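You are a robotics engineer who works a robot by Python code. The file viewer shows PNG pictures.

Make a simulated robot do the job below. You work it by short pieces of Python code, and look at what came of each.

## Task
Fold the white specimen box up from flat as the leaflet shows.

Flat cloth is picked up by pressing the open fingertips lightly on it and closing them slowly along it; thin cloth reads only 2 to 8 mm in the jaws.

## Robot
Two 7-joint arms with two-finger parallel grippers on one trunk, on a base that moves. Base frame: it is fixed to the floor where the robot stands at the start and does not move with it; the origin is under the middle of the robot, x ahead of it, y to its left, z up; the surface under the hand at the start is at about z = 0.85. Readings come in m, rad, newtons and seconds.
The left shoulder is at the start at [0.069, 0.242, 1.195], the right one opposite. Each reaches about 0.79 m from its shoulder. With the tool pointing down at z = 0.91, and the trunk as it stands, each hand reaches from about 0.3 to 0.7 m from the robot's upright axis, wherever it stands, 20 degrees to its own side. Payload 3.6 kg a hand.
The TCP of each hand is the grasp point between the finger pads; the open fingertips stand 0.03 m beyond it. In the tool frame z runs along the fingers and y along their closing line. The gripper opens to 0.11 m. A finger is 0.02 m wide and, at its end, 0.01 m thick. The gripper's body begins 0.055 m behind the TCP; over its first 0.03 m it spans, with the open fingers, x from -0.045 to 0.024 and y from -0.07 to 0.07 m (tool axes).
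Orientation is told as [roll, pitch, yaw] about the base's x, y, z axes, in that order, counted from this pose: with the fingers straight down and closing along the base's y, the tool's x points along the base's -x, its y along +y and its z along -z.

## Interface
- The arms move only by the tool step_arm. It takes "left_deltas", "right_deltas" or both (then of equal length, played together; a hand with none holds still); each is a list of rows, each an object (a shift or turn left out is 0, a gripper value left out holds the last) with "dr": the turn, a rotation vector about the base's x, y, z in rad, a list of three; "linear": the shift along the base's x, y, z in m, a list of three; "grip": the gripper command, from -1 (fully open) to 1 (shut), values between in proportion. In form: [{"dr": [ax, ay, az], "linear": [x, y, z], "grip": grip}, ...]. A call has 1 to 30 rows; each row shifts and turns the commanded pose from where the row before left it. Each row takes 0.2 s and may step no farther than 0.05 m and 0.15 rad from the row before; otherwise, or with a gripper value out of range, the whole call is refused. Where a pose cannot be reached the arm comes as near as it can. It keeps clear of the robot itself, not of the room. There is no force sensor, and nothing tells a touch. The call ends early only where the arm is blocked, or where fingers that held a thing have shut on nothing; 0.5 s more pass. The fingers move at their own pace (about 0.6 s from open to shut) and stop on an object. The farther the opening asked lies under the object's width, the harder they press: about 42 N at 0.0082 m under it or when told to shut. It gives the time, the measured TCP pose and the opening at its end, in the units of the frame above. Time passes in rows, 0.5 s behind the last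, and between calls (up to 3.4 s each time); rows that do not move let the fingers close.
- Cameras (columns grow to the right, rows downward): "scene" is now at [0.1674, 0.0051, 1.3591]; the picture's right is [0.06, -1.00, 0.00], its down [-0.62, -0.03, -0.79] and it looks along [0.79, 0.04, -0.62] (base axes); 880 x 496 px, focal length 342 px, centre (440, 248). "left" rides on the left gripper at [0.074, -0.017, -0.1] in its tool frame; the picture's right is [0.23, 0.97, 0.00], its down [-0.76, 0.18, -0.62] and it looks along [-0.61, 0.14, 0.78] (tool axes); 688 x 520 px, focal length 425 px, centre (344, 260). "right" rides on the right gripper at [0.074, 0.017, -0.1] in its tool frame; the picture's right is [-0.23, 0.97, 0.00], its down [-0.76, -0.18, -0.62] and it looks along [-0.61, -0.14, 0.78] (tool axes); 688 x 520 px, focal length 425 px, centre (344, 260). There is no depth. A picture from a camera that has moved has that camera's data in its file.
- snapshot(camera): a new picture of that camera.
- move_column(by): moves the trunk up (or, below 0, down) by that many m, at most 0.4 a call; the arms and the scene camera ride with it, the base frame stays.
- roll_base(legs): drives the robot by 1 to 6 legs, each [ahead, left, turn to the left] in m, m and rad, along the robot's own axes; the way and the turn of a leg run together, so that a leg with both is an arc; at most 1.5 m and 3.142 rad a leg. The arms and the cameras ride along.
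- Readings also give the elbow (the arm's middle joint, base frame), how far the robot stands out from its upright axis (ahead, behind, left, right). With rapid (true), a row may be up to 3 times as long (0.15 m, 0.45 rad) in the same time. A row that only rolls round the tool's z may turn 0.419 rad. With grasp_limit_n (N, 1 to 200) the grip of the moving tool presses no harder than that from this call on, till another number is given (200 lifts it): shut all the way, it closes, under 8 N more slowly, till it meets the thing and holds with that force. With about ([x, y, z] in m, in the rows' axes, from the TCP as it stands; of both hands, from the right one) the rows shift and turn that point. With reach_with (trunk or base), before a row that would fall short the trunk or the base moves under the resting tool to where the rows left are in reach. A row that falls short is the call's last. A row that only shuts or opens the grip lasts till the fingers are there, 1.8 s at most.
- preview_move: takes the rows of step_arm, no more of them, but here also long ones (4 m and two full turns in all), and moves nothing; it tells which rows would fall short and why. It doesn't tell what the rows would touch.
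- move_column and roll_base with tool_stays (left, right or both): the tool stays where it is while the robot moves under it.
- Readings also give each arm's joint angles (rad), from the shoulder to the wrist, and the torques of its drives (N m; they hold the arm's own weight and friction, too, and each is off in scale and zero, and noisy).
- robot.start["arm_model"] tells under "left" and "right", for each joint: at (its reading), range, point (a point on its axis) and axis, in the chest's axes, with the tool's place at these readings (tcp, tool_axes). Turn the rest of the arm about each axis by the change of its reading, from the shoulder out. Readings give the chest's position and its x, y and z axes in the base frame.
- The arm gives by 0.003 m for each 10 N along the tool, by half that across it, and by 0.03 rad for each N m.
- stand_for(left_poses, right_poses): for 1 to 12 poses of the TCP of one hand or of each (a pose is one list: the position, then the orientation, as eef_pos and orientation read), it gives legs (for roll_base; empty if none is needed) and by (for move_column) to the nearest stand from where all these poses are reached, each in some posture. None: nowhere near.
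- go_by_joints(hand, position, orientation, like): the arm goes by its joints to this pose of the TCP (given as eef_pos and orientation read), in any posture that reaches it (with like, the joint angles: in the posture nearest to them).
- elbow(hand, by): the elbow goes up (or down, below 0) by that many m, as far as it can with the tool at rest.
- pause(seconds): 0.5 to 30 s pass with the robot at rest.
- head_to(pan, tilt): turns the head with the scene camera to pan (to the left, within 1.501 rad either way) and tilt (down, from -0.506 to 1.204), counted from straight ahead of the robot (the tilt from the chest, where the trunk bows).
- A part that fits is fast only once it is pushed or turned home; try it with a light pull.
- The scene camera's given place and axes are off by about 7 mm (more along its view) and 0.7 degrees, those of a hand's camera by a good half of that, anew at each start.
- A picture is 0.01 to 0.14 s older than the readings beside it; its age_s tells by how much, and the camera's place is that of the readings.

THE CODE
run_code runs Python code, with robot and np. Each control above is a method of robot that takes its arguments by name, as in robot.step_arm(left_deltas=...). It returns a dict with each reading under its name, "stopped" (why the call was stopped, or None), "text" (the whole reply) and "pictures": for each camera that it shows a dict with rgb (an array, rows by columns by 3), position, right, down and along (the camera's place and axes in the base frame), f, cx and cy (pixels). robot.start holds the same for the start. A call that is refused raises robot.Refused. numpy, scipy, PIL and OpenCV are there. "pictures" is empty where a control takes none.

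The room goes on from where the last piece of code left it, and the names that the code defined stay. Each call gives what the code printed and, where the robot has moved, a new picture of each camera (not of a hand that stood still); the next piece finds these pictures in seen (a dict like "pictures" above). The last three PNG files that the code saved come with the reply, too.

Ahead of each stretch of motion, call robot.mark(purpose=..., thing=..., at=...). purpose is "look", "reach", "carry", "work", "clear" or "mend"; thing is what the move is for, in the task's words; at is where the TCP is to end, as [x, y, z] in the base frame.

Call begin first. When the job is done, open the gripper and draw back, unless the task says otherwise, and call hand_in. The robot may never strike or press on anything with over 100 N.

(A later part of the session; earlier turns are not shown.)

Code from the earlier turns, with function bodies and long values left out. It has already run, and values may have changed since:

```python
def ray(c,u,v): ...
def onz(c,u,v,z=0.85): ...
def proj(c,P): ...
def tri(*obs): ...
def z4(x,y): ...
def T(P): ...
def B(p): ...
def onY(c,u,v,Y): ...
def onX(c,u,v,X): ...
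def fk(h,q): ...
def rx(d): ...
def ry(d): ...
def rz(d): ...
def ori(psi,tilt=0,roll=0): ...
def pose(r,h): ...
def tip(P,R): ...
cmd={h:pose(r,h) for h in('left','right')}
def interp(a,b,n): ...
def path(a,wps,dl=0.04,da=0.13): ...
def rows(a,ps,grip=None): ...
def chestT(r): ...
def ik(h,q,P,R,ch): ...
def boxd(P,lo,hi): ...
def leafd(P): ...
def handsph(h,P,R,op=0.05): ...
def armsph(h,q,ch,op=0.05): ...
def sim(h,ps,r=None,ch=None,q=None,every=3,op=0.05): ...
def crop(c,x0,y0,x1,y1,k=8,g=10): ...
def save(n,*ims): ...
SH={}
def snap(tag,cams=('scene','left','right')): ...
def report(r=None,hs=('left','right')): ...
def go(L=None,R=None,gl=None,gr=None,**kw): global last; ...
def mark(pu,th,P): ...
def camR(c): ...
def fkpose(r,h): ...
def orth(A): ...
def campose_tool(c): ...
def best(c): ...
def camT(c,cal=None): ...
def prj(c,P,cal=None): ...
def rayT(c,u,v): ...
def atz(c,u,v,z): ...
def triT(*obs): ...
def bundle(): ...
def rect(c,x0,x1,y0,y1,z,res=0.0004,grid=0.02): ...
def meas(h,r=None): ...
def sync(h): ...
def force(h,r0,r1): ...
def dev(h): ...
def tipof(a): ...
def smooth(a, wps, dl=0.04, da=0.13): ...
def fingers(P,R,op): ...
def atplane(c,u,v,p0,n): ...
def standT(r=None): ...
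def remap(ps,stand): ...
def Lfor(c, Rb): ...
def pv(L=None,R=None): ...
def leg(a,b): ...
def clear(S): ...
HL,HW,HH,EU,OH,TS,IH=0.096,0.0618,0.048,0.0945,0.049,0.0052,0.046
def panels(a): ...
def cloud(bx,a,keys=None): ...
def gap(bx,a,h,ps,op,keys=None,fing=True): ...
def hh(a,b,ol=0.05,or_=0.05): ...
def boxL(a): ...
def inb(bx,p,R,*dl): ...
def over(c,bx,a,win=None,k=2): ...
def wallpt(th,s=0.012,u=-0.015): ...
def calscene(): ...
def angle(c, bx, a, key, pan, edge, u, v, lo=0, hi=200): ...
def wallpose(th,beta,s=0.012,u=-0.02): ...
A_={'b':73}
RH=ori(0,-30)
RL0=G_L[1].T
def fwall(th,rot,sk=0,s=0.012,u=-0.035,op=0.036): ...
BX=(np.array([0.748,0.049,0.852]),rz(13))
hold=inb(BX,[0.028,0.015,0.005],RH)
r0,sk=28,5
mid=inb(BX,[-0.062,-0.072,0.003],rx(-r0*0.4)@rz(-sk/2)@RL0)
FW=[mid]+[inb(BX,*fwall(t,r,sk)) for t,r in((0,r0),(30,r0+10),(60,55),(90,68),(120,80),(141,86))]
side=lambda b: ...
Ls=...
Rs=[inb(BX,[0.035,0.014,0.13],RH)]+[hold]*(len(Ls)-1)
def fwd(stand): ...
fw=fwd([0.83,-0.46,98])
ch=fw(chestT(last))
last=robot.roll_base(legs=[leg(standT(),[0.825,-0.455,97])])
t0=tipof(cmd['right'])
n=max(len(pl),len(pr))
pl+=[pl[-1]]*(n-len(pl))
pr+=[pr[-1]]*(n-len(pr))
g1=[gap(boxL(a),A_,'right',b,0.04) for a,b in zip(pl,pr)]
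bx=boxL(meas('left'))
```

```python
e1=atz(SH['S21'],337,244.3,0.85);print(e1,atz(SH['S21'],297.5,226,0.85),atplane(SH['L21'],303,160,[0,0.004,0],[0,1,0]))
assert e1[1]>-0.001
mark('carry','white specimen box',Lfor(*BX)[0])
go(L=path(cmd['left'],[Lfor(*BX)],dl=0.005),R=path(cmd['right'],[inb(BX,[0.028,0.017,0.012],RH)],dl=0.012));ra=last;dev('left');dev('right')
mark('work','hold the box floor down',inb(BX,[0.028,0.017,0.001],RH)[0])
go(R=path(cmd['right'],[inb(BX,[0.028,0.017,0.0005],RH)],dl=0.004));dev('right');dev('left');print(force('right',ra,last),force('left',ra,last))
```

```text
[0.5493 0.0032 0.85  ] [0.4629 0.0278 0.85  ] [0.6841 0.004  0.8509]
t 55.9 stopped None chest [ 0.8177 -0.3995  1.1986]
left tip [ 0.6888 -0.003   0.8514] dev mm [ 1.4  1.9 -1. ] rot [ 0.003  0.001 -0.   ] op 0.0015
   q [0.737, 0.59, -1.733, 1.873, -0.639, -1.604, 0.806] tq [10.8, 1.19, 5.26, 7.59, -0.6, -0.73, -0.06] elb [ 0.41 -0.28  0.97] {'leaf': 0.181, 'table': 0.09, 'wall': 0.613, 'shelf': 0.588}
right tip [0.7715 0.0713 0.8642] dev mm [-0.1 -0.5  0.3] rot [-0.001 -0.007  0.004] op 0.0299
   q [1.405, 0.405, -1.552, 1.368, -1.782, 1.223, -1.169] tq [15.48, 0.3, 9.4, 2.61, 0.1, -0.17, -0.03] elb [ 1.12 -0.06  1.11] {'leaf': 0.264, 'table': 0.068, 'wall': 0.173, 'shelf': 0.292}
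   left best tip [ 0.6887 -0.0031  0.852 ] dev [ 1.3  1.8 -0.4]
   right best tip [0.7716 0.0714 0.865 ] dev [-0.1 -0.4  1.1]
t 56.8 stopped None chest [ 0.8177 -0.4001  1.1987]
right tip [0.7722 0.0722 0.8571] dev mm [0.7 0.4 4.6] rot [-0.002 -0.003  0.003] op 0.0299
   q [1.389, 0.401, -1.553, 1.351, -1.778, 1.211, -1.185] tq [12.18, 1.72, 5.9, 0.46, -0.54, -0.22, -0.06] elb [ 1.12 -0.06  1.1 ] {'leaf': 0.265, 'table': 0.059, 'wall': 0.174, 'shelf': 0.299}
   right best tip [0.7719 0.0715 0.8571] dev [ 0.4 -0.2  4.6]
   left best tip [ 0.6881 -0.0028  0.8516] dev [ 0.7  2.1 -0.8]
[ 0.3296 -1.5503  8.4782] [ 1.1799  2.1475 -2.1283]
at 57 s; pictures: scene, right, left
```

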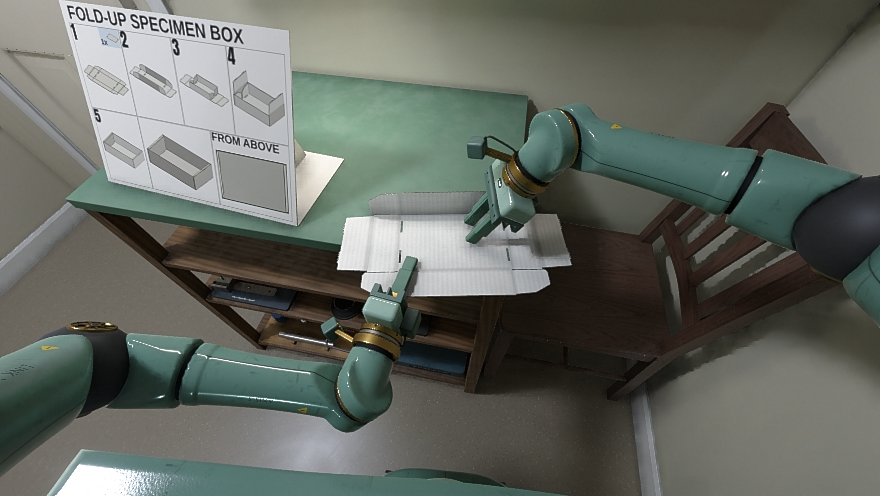

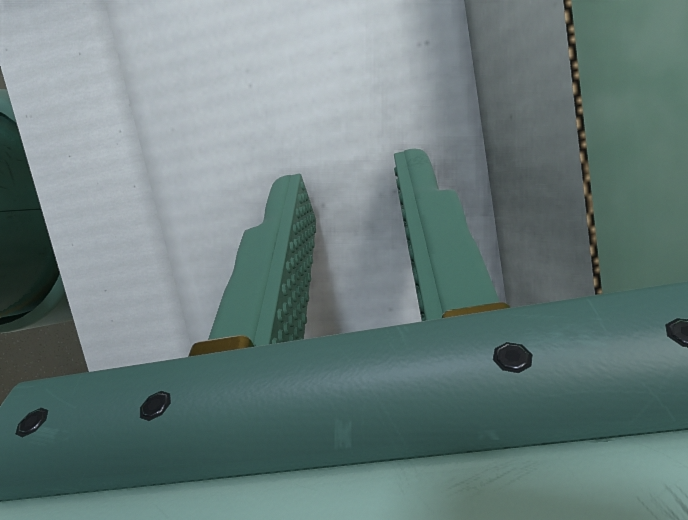

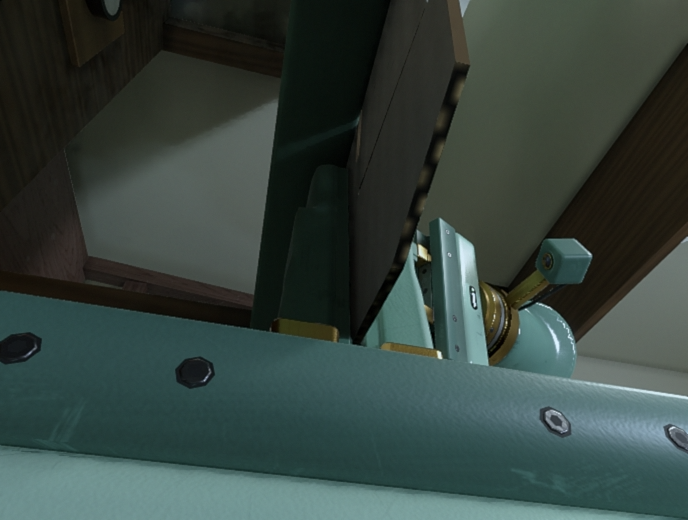

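```python
BX=(np.array([0.749,0.051,0.852]),rz(13))
Rpress=(cmd['right'][0]-[0,0,0.0015],cmd['right'][1])
sk=8;uu=-0.022
def tob(P,bx=None): bx=bx or BX;return (np.array(P)-bx[0])@bx[1]
pl=[cmd['left']]*2+smooth(cmd['left'],[inb(BX,[-0.056,-0.072,0.002],rx(-10)@rz(-4)@RL0,0.018),inb(BX,fwall(0,27,sk,0.016,uu)[0]-[0,0,0.004],fwall(0,27,sk)[1],0.018)])
print([gap(BX,A_,'left',a,0.036) for a in pl])
pl+=[inb(BX,*fwall(t,r,sk,s,uu)) for t,r,s in((2,29,.016),(12,33,.015),(24,38,.014),(36,44,.013),(48,50,.012),(60,56,.012),(72,61,.012),(84,66,.012),(96,71,.011),(108,76,.011),(118,79,.011),(126,82,.011))]
print([hh(a,Rpress,0.036,0.03) for a in pl]);sim('left',pl,every=5)
mark('work','near long wall of the box',inb(BX,*fwall(143,86,sk,0.011,uu))[0])
go(L=pl,R=[Rpress],gl={0:0.036});dev('left');dev('right')
snap(22)
save('a.png',over('S22',BX,{'b':73,'f':126},(300,120,600,330),5));save('b.png',over('R22',BX,{'b':73,'f':126}));save('c.png',over('L22',BX,{'b':73,'f':126}))
```

```text
[0.007, 0.007, 0.013, 0.011, 0.007, 0.006, 0.006]
[0.089, 0.089, 0.092, 0.092, 0.089, 0.082, 0.074, 0.073, 0.072, 0.068, 0.063, 0.059, 0.057, 0.053, 0.05, 0.035, 0.023, 0.018, 0.016]
0 [ 0.73  0.59 -1.73  1.88 -0.64 -1.61  0.81] err 0.0000 elb [ 0.41 -0.28  0.97] {'leaf': 0.181, 'table': 0.092, 'wall': 0.614, 'shelf': 0.588}
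5 [ 0.76  0.6  -1.69  2.15 -0.24 -1.53  0.58] err 0.0000 elb [ 0.41 -0.27  0.97] {'leaf': 0.223, 'table': 0.122, 'wall': 0.581, 'shelf': 0.573}
10 [ 0.88  0.57 -1.45  2.29  0.49 -1.6   0.45] err 0.0000 elb [ 0.41 -0.24  0.99] {'leaf': 0.227, 'table': 0.127, 'wall': 0.567, 'shelf': 0.506}
15 [ 1.11  0.57 -1.27  2.05  1.28 -1.5   0.28] err 0.0000 elb [ 0.4  -0.19  1.05] {'leaf': 0.186, 'table': 0.117, 'wall': 0.582, 'shelf': 0.405}
18 [ 1.16  0.53 -1.25  1.84  1.54 -1.47  0.13] err 0.0000 elb [ 0.41 -0.18  1.06] {'leaf': 0.158, 'table': 0.105, 'wall': 0.59, 'shelf': 0.36}
t 61.2 stopped None chest [ 0.8182 -0.4006  1.1979]
left tip [0.7407 0.0231 0.8902] dev mm [-0.9 -2.8  0.6] rot [-0.    -0.005 -0.004] op 0.0368
   q [1.168, 0.539, -1.251, 1.85, 1.55, -1.463, 0.131] tq [16.78, 0.1, 9.5, 2.34, -0.24, 0.16, -0.13] elb [ 0.41 -0.18  1.06] {'leaf': 0.159, 'table': 0.106, 'wall': 0.59, 'shelf': 0.361}
right tip [0.7723 0.0723 0.857 ] dev mm [1.1 0.4 5.9] rot [0.002 0.008 0.002] op 0.0299
   q [1.384, 0.408, -1.546, 1.358, -1.777, 1.201, -1.183] tq [10.8, 1.25, 3.11, 0.88, -0.52, 0.51, -0.12] elb [ 1.12 -0.06  1.1 ] {'leaf': 0.267, 'table': 0.058, 'wall': 0.172, 'shelf': 0.3}
   left best tip [0.7409 0.0238 0.891 ] dev [-0.6 -2.2  1.4]
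   right best tip [0.7725 0.0719 0.8573] dev [ 1.2 -0.   6.2]
at 61 s; pictures: scene, left, a.png, b.png, c.png
```

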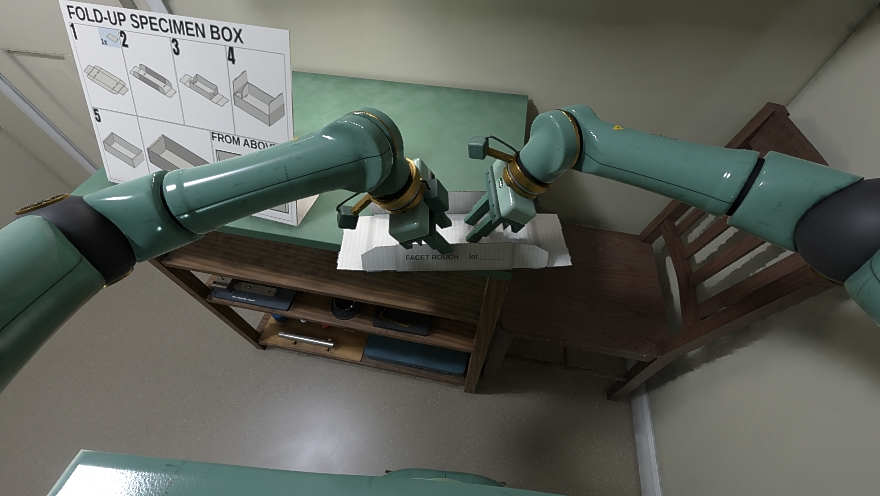

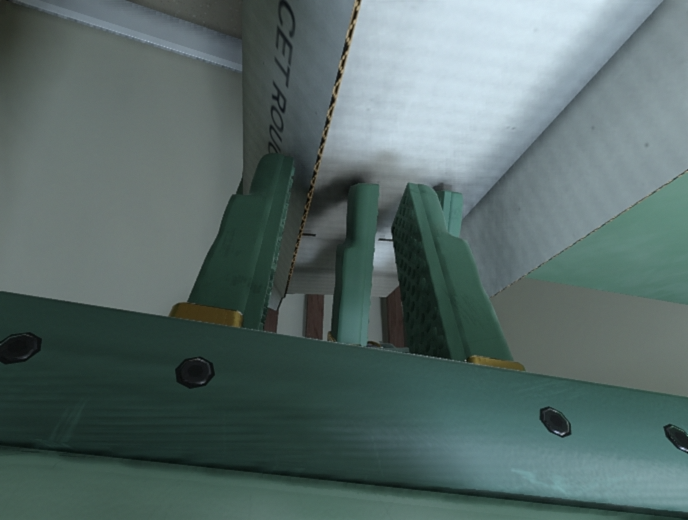

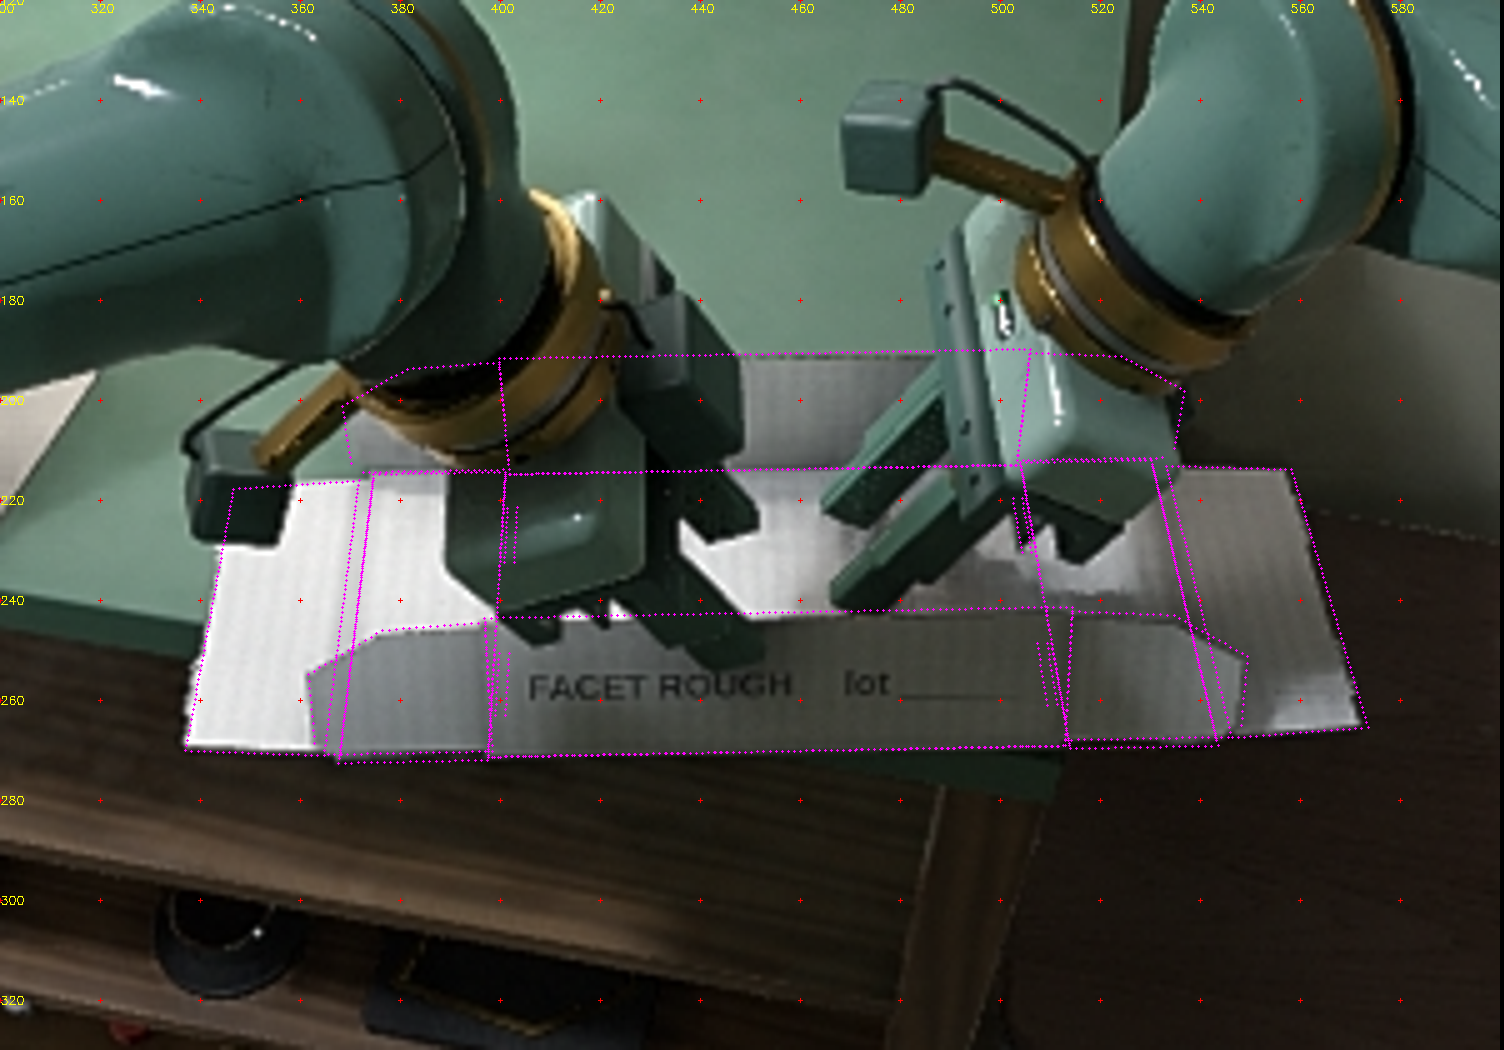

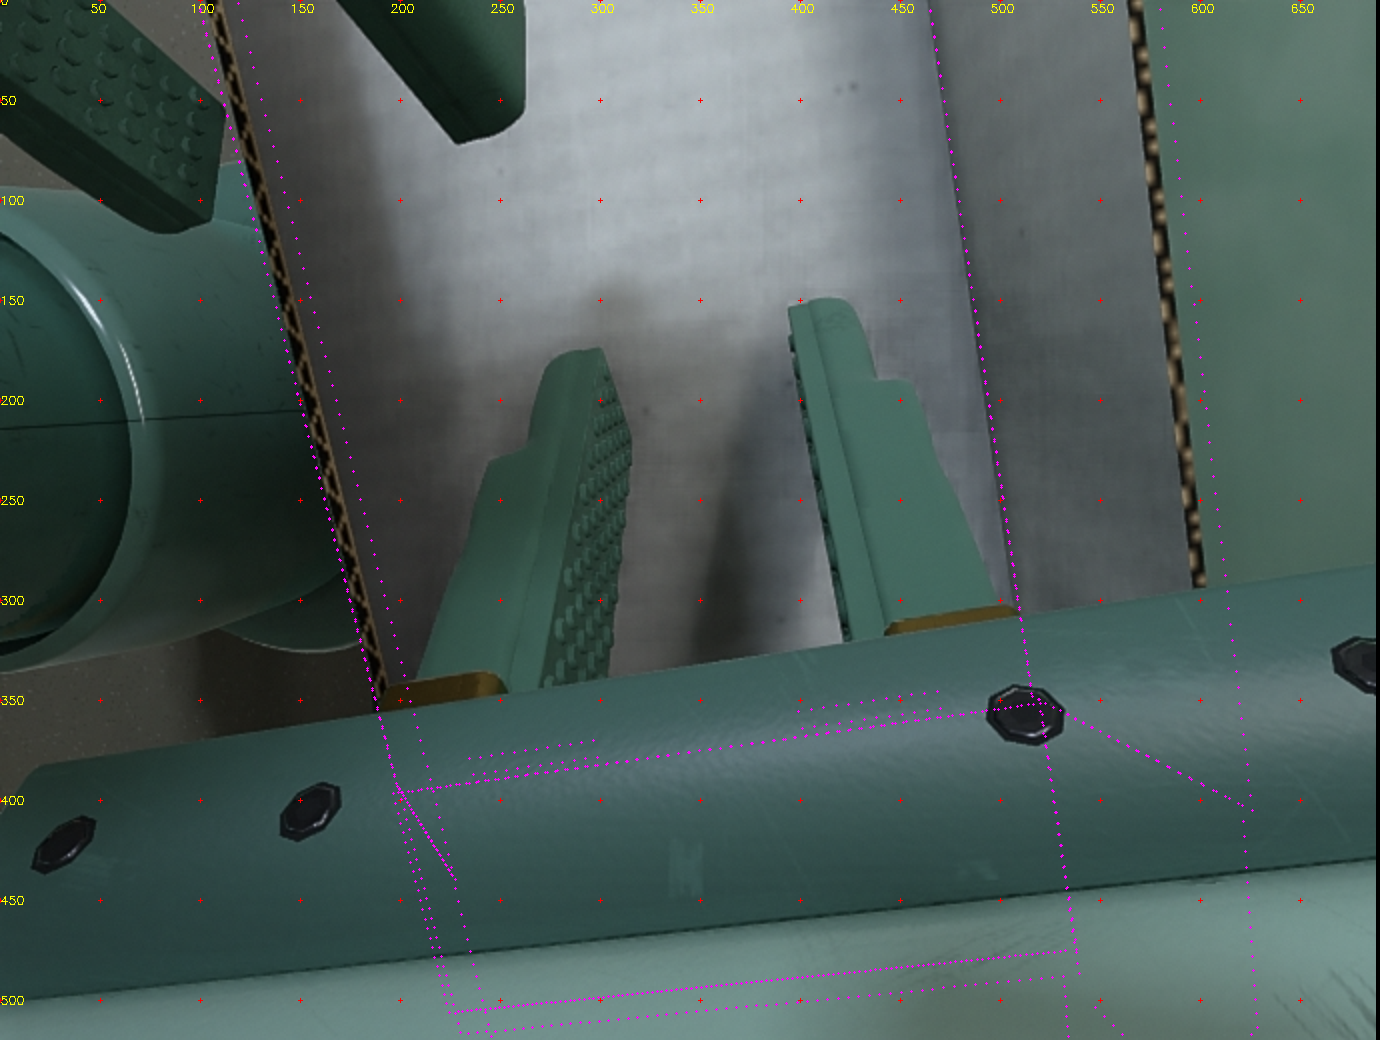

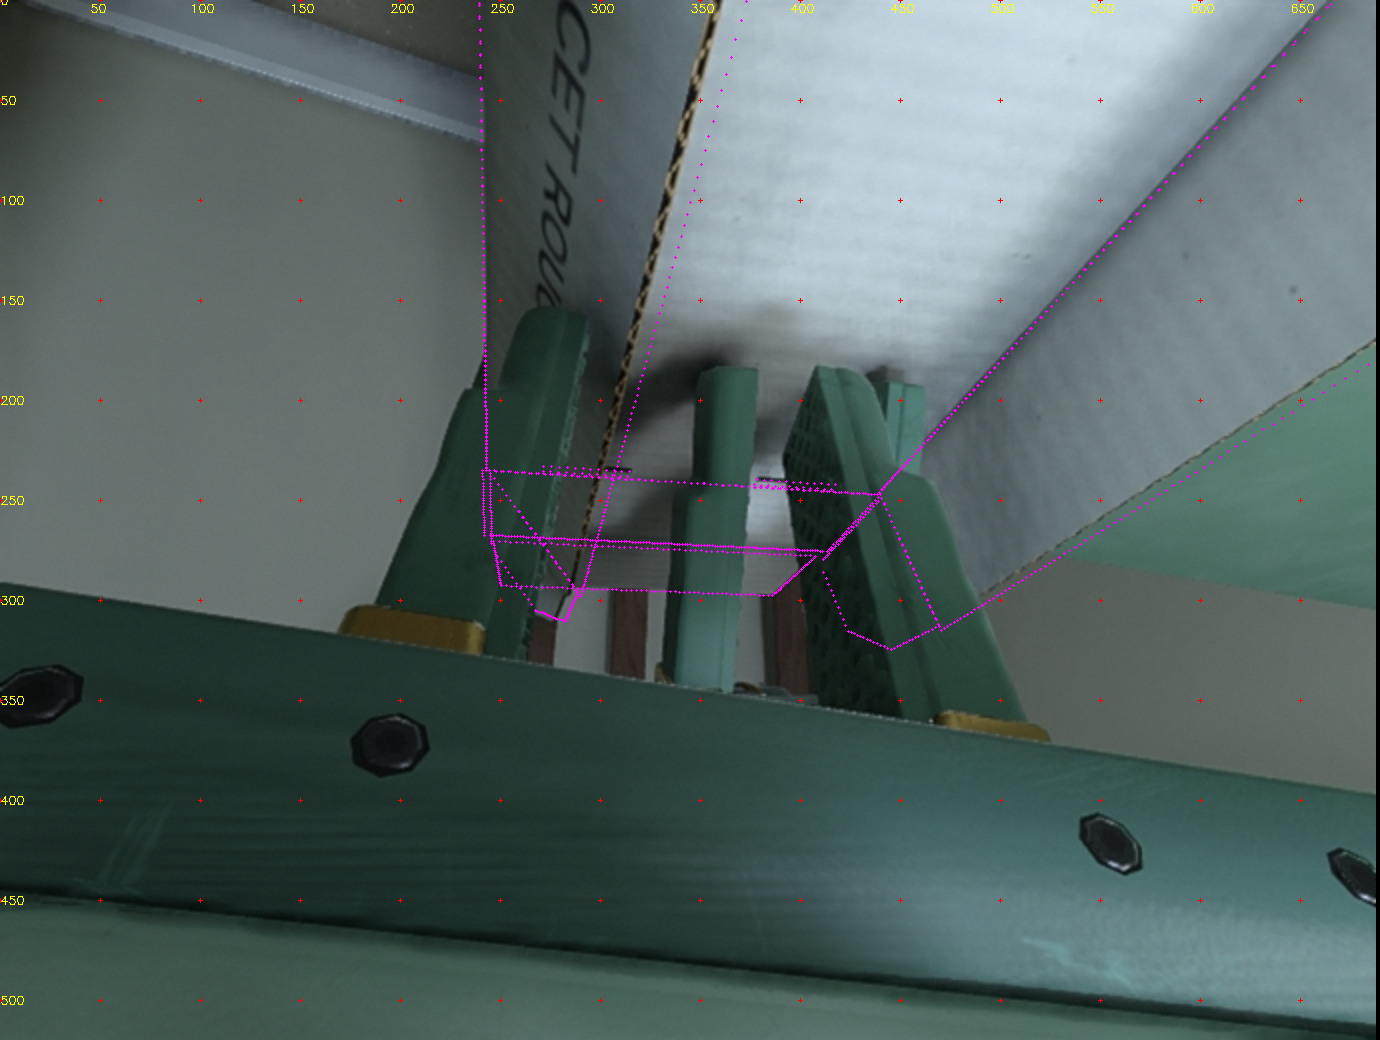

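```python
rb=last
go(L=[inb(BX,*fwall(t,r,sk,0.011,uu)) for t,r in((134,83),(141,83),(147,83))]);dev('left');print(force('left',rb,last))
snap(23)
save('b.png',over('R23',BX,{'b':76,'f':143},k=1),over('L23',BX,{'b':76,'f':143},k=1));save('a.png',over('S23',BX,{'b':76,'f':143},(320,170,590,300),5))
```

```text
t 62.2 stopped None chest [ 0.8181 -0.4008  1.198 ]
left tip [0.7392 0.0325 0.8808] dev mm [-0.3 -2.9  1.1] rot [ 0.001 -0.007 -0.003] op 0.0365
   q [1.161, 0.524, -1.246, 1.785, 1.567, -1.447, 0.073] tq [14.38, 0.98, 6.68, 2.39, -0.18, -0.04, -0.19] elb [ 0.41 -0.18  1.06] {'leaf': 0.148, 'table': 0.096, 'wall': 0.594, 'shelf': 0.355}
   left best tip [0.7386 0.0337 0.8824] dev [-0.8 -1.7  2.7]
[-1.0386  0.172   5.7043]
at 63 s; pictures: scene, left, b.png, a.png
```

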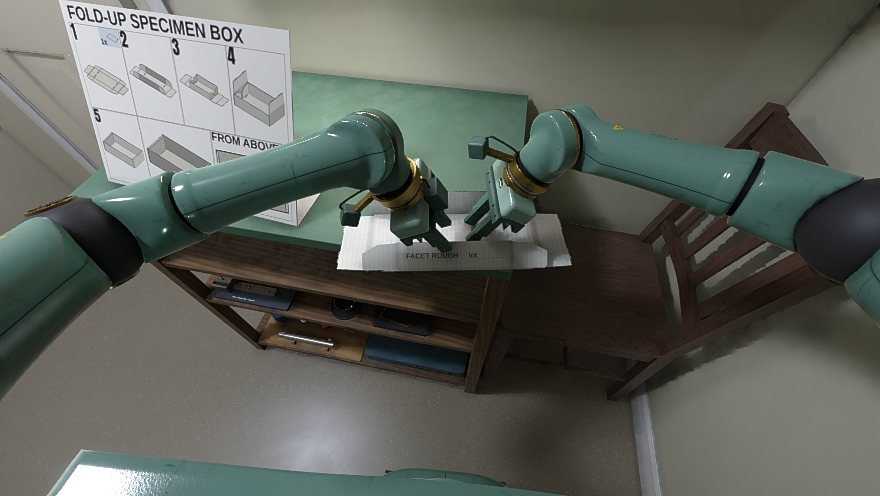

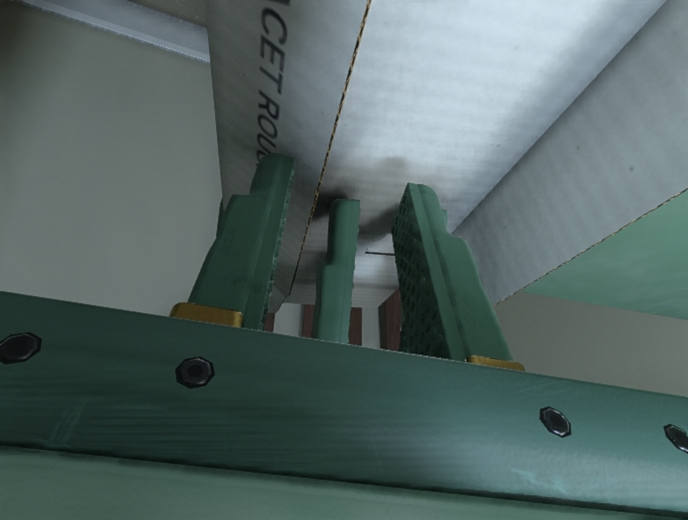

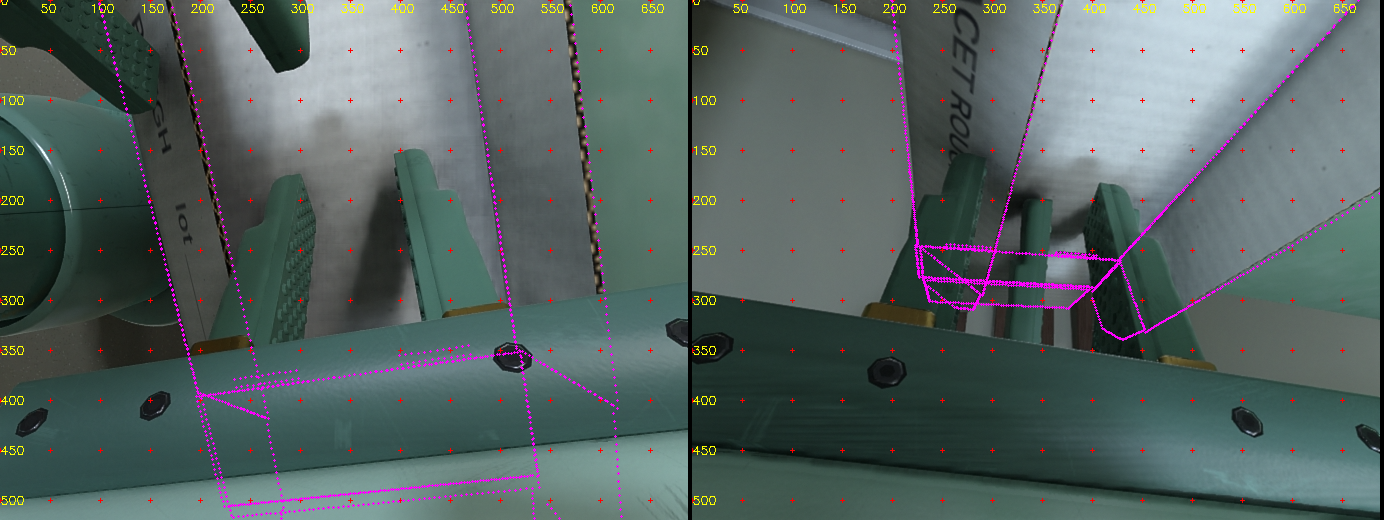

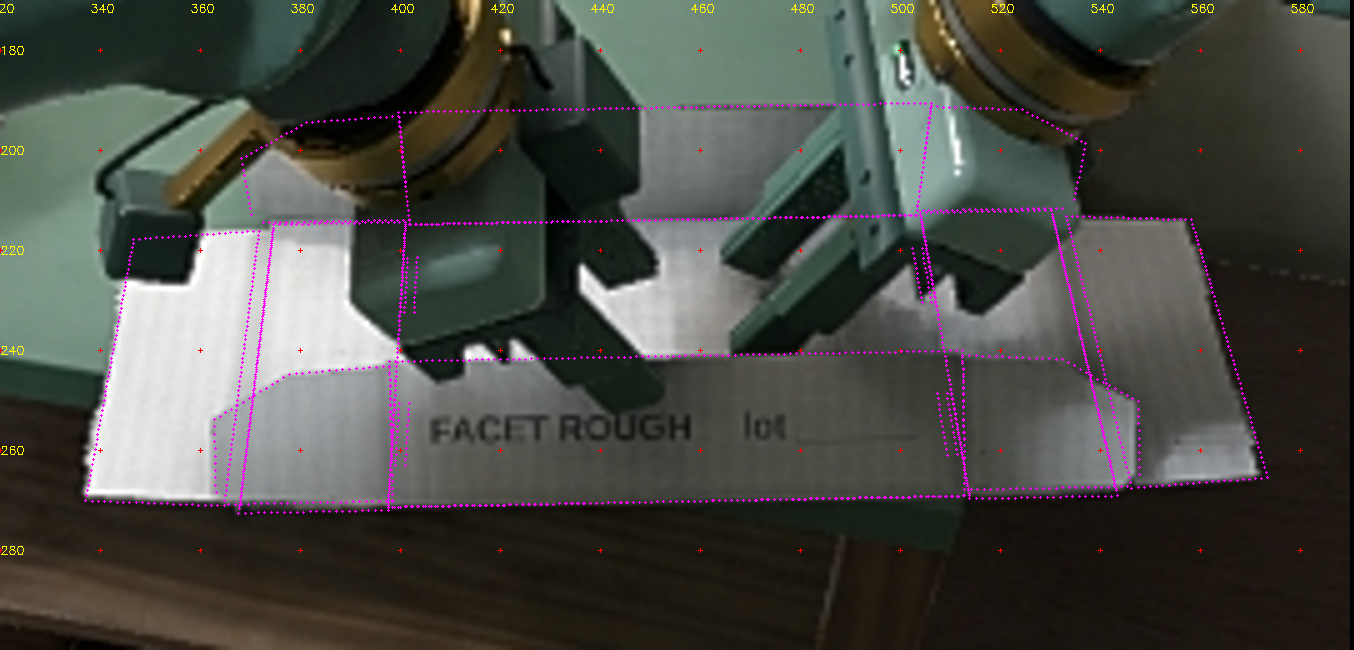

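```python
def fsolid(op=0.0):
    zs=np.arange(0,0.06,0.002);th=np.interp(zs,[0,0.003,0.026,0.031,0.06],[0.007,0.010,0.0115,0.018,0.02])
    return np.array([[x,sy*(op/2+y),-z] for z,t in zip(zs,th) for x in(-.01,.01) for sy in(-1,1) for y in(0,t)])
def earpt(su,sv,e,R,wa,r=0.038,y=0.016):
    t=np.radians(wa);up_=np.array([0,sv*np.cos(t),np.sin(t)]);inn=np.array([0,-sv*np.sin(t),np.cos(t)]);u=np.array([su,0,0.]);e=np.radians(e)
    d=u*np.cos(e)+inn*np.sin(e);n=u*np.sin(e)-inn*np.cos(e);o=np.array([su*EU,sv*HW,0])
    p=o+r*d+y*up_;F=p+fsolid()@R.T-o
    ok=(F@up_<np.interp(F@d,[0,.033,.058],[.0465,.0445,.03]))&(F@d<0.058)
    return p+n*(0.001-(F@n)[ok].min())
RE=ori(15,13)
pl=[inb(BX,*fwall(t,83,sk,0.011,uu)) for t in(132,112,92,74)]
st_=earpt(-1,-1,0,RE,73)+[0,-0.008,0]
pl+=smooth(pl[-1],[inb(BX,[-0.04,-0.066,0.062],ori(4,22),0.02),inb(BX,[-0.11,-0.098,0.06],ori(12,15),0.03),inb(BX,st_+[0,0,0.008],RE,0.025)])
A_={'b':76,'f':73}
print([gap(BX,A_,'left',a,0.036 if i<7 else 0.0) for i,a in enumerate(pl)],st_)
mark('reach','near left ear of the box',pl[-1][0])
go(L=pl,gl={5:0.0},grasp_limit_n=15);dev('left')
snap(24)
save('b.png',over('R24',BX,A_,k=1),over('L24',BX,A_,k=1));save('a.png',over('S24',BX,A_,(320,170,590,320),5))
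```

```text
[0.019, 0.014, 0.003, 0.002, 0.005, 0.015, 0.019, 0.017, 0.021, 0.011, 0.009] [-0.1325 -0.097   0.0084]
t 65.5 stopped None chest [ 0.818  -0.4004  1.1979]
left tip [ 0.6429 -0.0762  0.8669] dev mm [ 1.2 -2.9 -1.6] rot [-0.001  0.    -0.006] op 0.0119
   q [1.203, 0.833, -1.395, 2.175, 1.646, -1.635, 0.593] tq [15.16, 1.22, 8.71, 3.37, -0.02, 0.14, -0.07] elb [ 0.34 -0.23  1.09] {'leaf': 0.148, 'table': 0.106, 'wall': 0.657, 'shelf': 0.426}
   left best tip [ 0.6422 -0.0762  0.8682] dev [ 0.5 -2.9 -0.2]
at 66 s; pictures: scene, left, b.png, a.png
```

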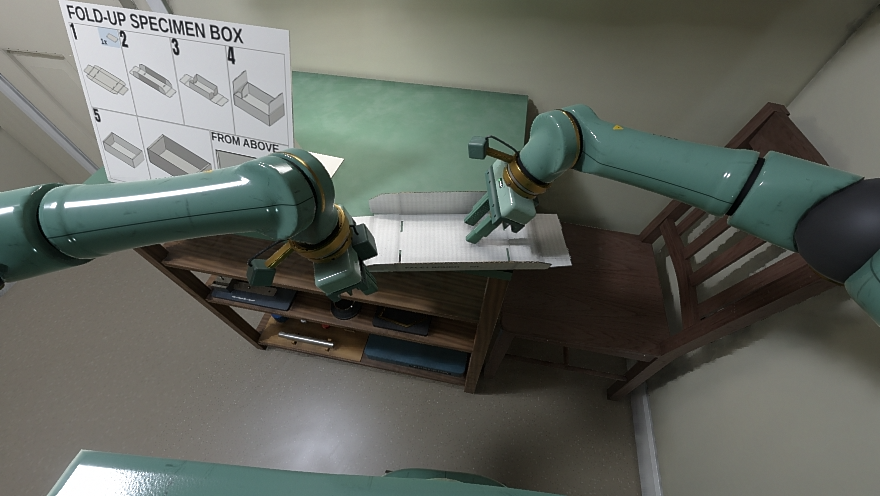

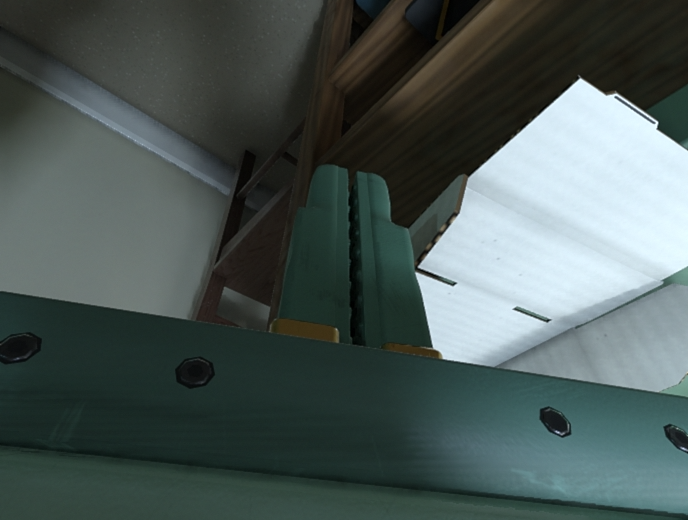

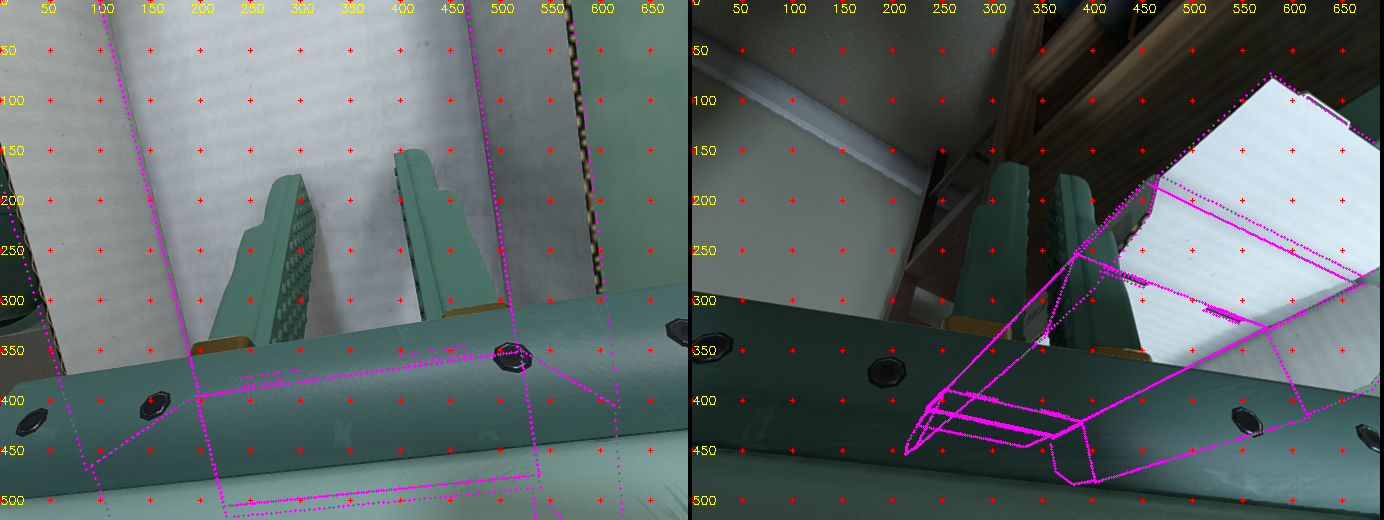

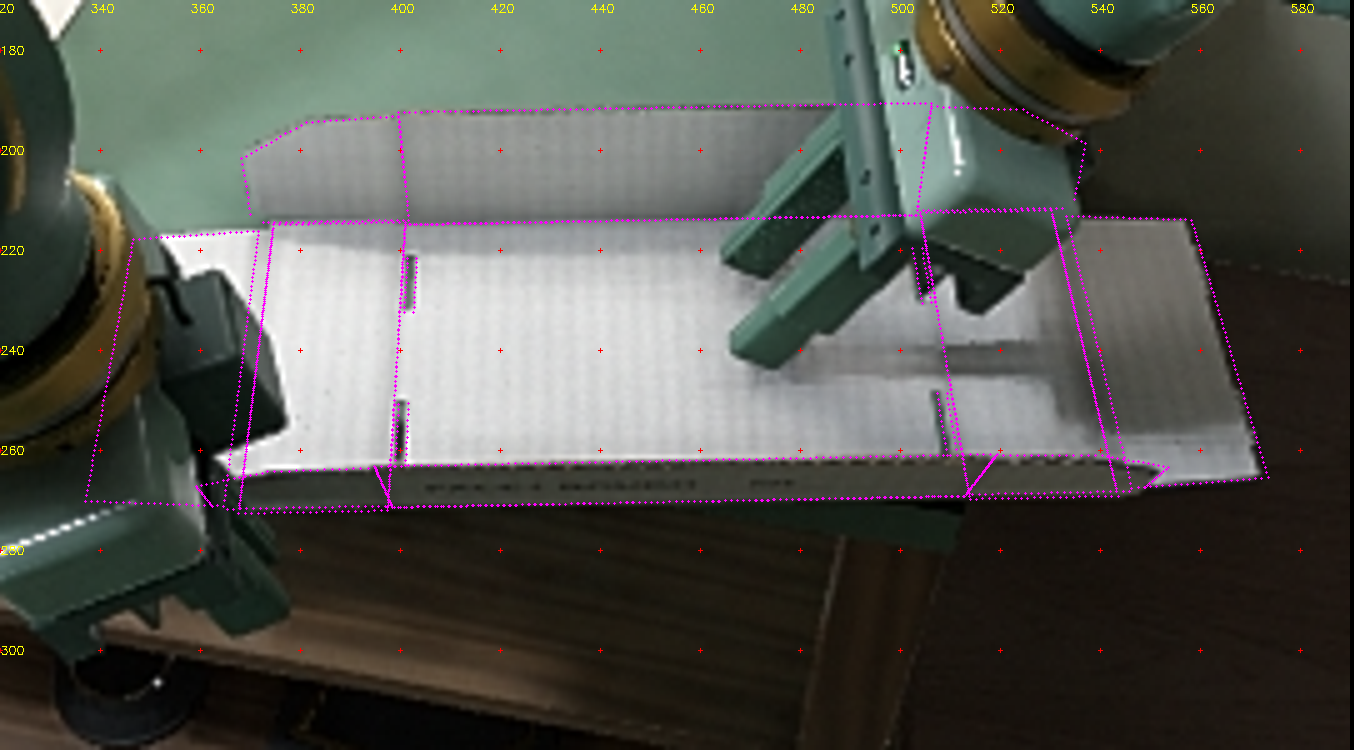

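```python
def ear(su,sv,e,R,wa,**k):
    p=earpt(su,sv,e,R,wa,**k);p[2]=max(p[2],0.014);return inb(BX,p,R)
pl=[ear(-1,-1,e,RE,73) for e in(0,15,30,45,60,75,90,105,120,133,144,152)]
print([np.round(tob(tipof(a)),3) for a in pl],[hh(a,cmd['right'],0,0.03) for a in pl])
mark('work','near left ear of the box',pl[-1][0])
go(L=pl);dev('left')
snap(25)
a=dict(A_,fl=150)
save('b.png',over('L25',BX,a));save('a.png',over('S25',BX,a,(320,170,590,320),5))
```

```text
[array([-0.132, -0.089,  0.014]), array([-0.136, -0.076,  0.014]), array([-0.136, -0.063,  0.016]), array([-0.132, -0.051,  0.02 ]), array([-0.125, -0.041,  0.023]), array([-0.115, -0.034,  0.025]), array([-0.107, -0.03 ,  0.026]), array([-0.097, -0.028,  0.027]), array([-0.087, -0.029,  0.027]), array([-0.078, -0.032,  0.026]), array([-0.071, -0.036,  0.025]), array([-0.066, -0.04 ,  0.023])] [0.143, 0.142, 0.139, 0.131, 0.12, 0.109, 0.1, 0.091, 0.081, 0.073, 0.068, 0.065]
t 68.9 stopped None chest [ 0.818  -0.4004  1.1979]
left tip [ 0.6923 -0.0043  0.8754] dev mm [-1.4 -1.2  0. ] rot [-0.001  0.    -0.006] op 0.0
   q [1.288, 0.579, -1.396, 1.871, 1.71, -1.662, 0.548] tq [17.55, 1.05, 9.82, 3.49, 0.08, 0.35, -0.07] elb [ 0.4  -0.17  1.09] {'leaf': 0.159, 'table': 0.103, 'wall': 0.607, 'shelf': 0.362}
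   left best tip [ 0.6924 -0.0045  0.8758] dev [-1.2 -1.5  0.4]
at 69 s; pictures: scene, left, b.png, a.png
```

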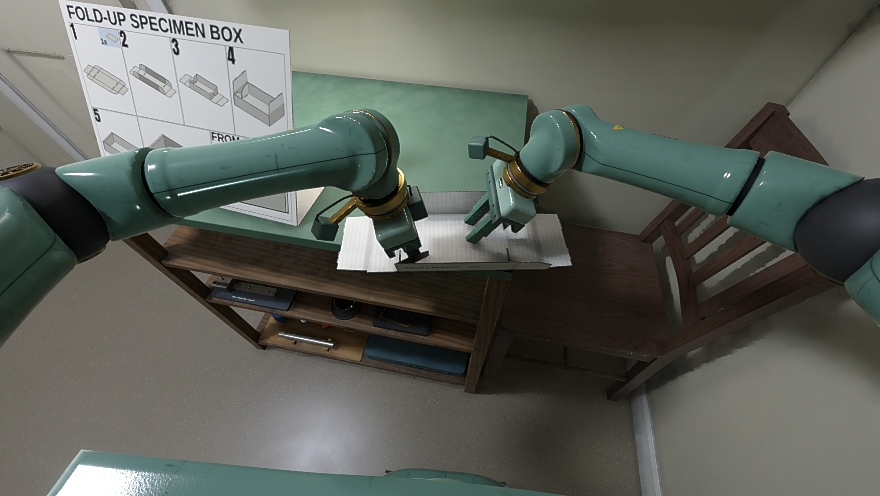

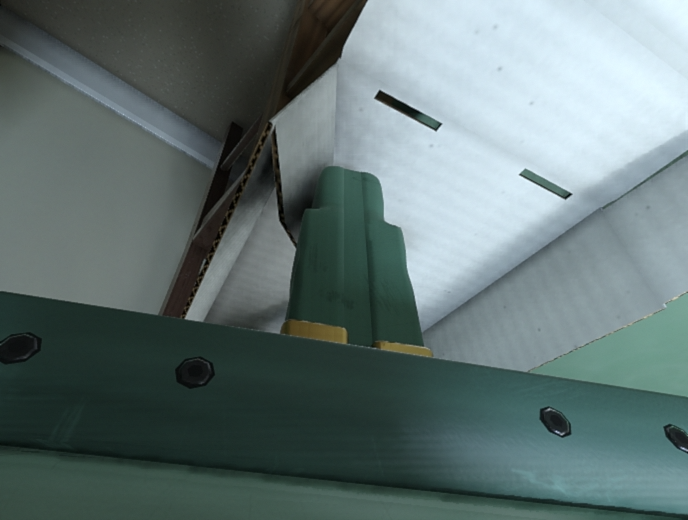

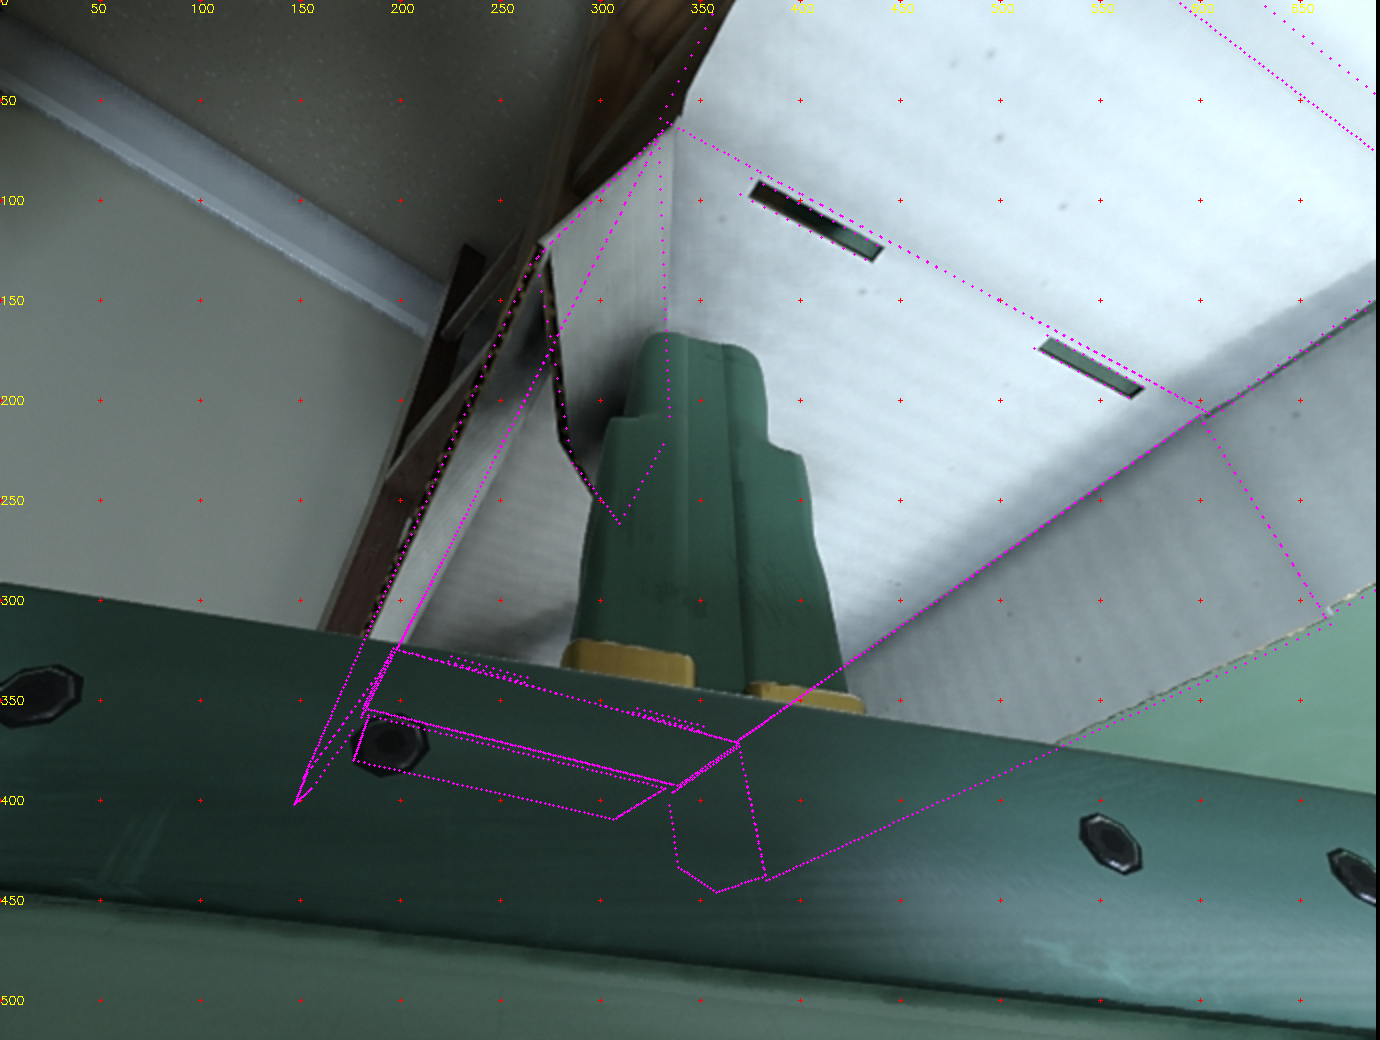

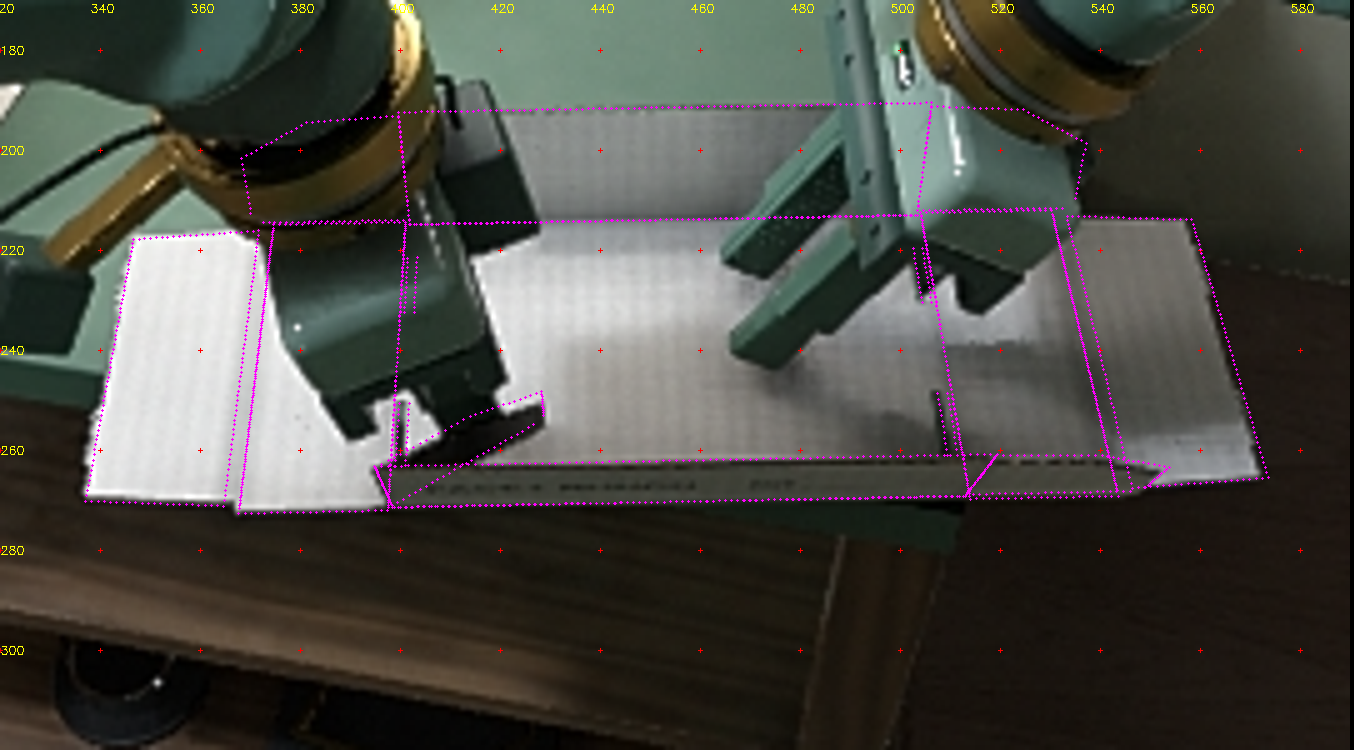

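```python
go(L=[ear(-1,-1,e,RE,73) for e in(160,167)])
snap(26,('scene','left'))
RE2=ori(28,8)
st_=earpt(-1,1,0,RE2,76)+[0,0.006,0];st_[2]=0.018
pl=[ear(-1,-1,e,RE,73) for e in(148,126,104,82)]
pl+=smooth(pl[-1],[inb(BX,[-0.135,-0.015,0.04],ori(18,12),0.025),inb(BX,[-0.134,0.055,0.062],ori(25,9),0.035),inb(BX,[st_[0],st_[1],0.054],RE2,0.025),inb(BX,st_,RE2,0.02)])
A_['fl']=82
print([gap(BX,A_,'left',a,0.0) for a in pl]);sim('left',pl)
assert min(clear(handsph('left',*a[:2]))['leaf'] for a in pl)>0.03
mark('reach','far left ear of the box',pl[-1][0])
go(L=pl);dev('left')
snap(27)
save('b.png',over('L26',BX,dict(A_,fl=165),k=1),over('L27',BX,A_,k=1));save('a.png',over('S27',BX,A_,(320,150,590,300),5))
```

```text
t 69.8 stopped None chest [ 0.818  -0.4003  1.1979]
left tip [ 0.7023 -0.0105  0.8731] dev mm [ 0.6 -0.7  0.3] rot [ 0.     0.001 -0.005] op 0.0
   q [1.286, 0.56, -1.407, 1.883, 1.695, -1.663, 0.581] tq [17.3, 0.27, 9.43, 3.81, 0.14, 0.31, -0.01] elb [ 0.4  -0.17  1.09] {'leaf': 0.17, 'table': 0.101, 'wall': 0.597, 'shelf': 0.367}
[0.013, 0.004, 0.006, 0.002, 0.018, 0.026, 0.026, 0.019, 0.019, 0.015, 0.009]
0 [ 1.29  0.58 -1.39  1.86  1.71 -1.66  0.54] err 0.0000 elb [ 0.4  -0.17  1.09] {'leaf': 0.156, 'table': 0.103, 'wall': 0.608, 'shelf': 0.359}
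3 [ 1.27  0.7  -1.36  1.9   1.74 -1.64  0.45] err 0.0000 elb [ 0.37 -0.2   1.09] {'leaf': 0.118, 'table': 0.105, 'wall': 0.652, 'shelf': 0.361}
6 [ 1.41  0.64 -1.35  1.63  1.89 -1.75  0.45] err 0.0000 elb [ 0.38 -0.17  1.12] {'leaf': 0.066, 'table': 0.142, 'wall': 0.68, 'shelf': 0.283}
9 [ 1.41  0.49 -1.34  1.29  1.86 -1.74  0.33] err 0.0000 elb [ 0.42 -0.15  1.12] {'leaf': 0.047, 'table': 0.125, 'wall': 0.687, 'shelf': 0.25}
10 [ 1.37  0.47 -1.34  1.26  1.81 -1.69  0.29] err 0.0000 elb [ 0.43 -0.15  1.1 ] {'leaf': 0.042, 'table': 0.1, 'wall': 0.687, 'shelf': 0.268}
t 72.4 stopped None chest [ 0.818  -0.4004  1.1979]
left tip [0.5981 0.1173 0.8694] dev mm [ 0.6 -0.7 -0.6] rot [ 0.002  0.002 -0.007] op 0.0
   q [1.368, 0.48, -1.344, 1.276, 1.803, -1.686, 0.293] tq [21.1, 0.95, 9.15, 2.38, 0.06, 0.26, -0.04] elb [ 0.42 -0.15  1.1 ] {'leaf': 0.044, 'table': 0.101, 'wall': 0.686, 'shelf': 0.269}
   left best tip [0.5982 0.1168 0.8705] dev [ 0.6 -1.3  0.5]
at 72 s; pictures: scene, left, b.png, a.png
```

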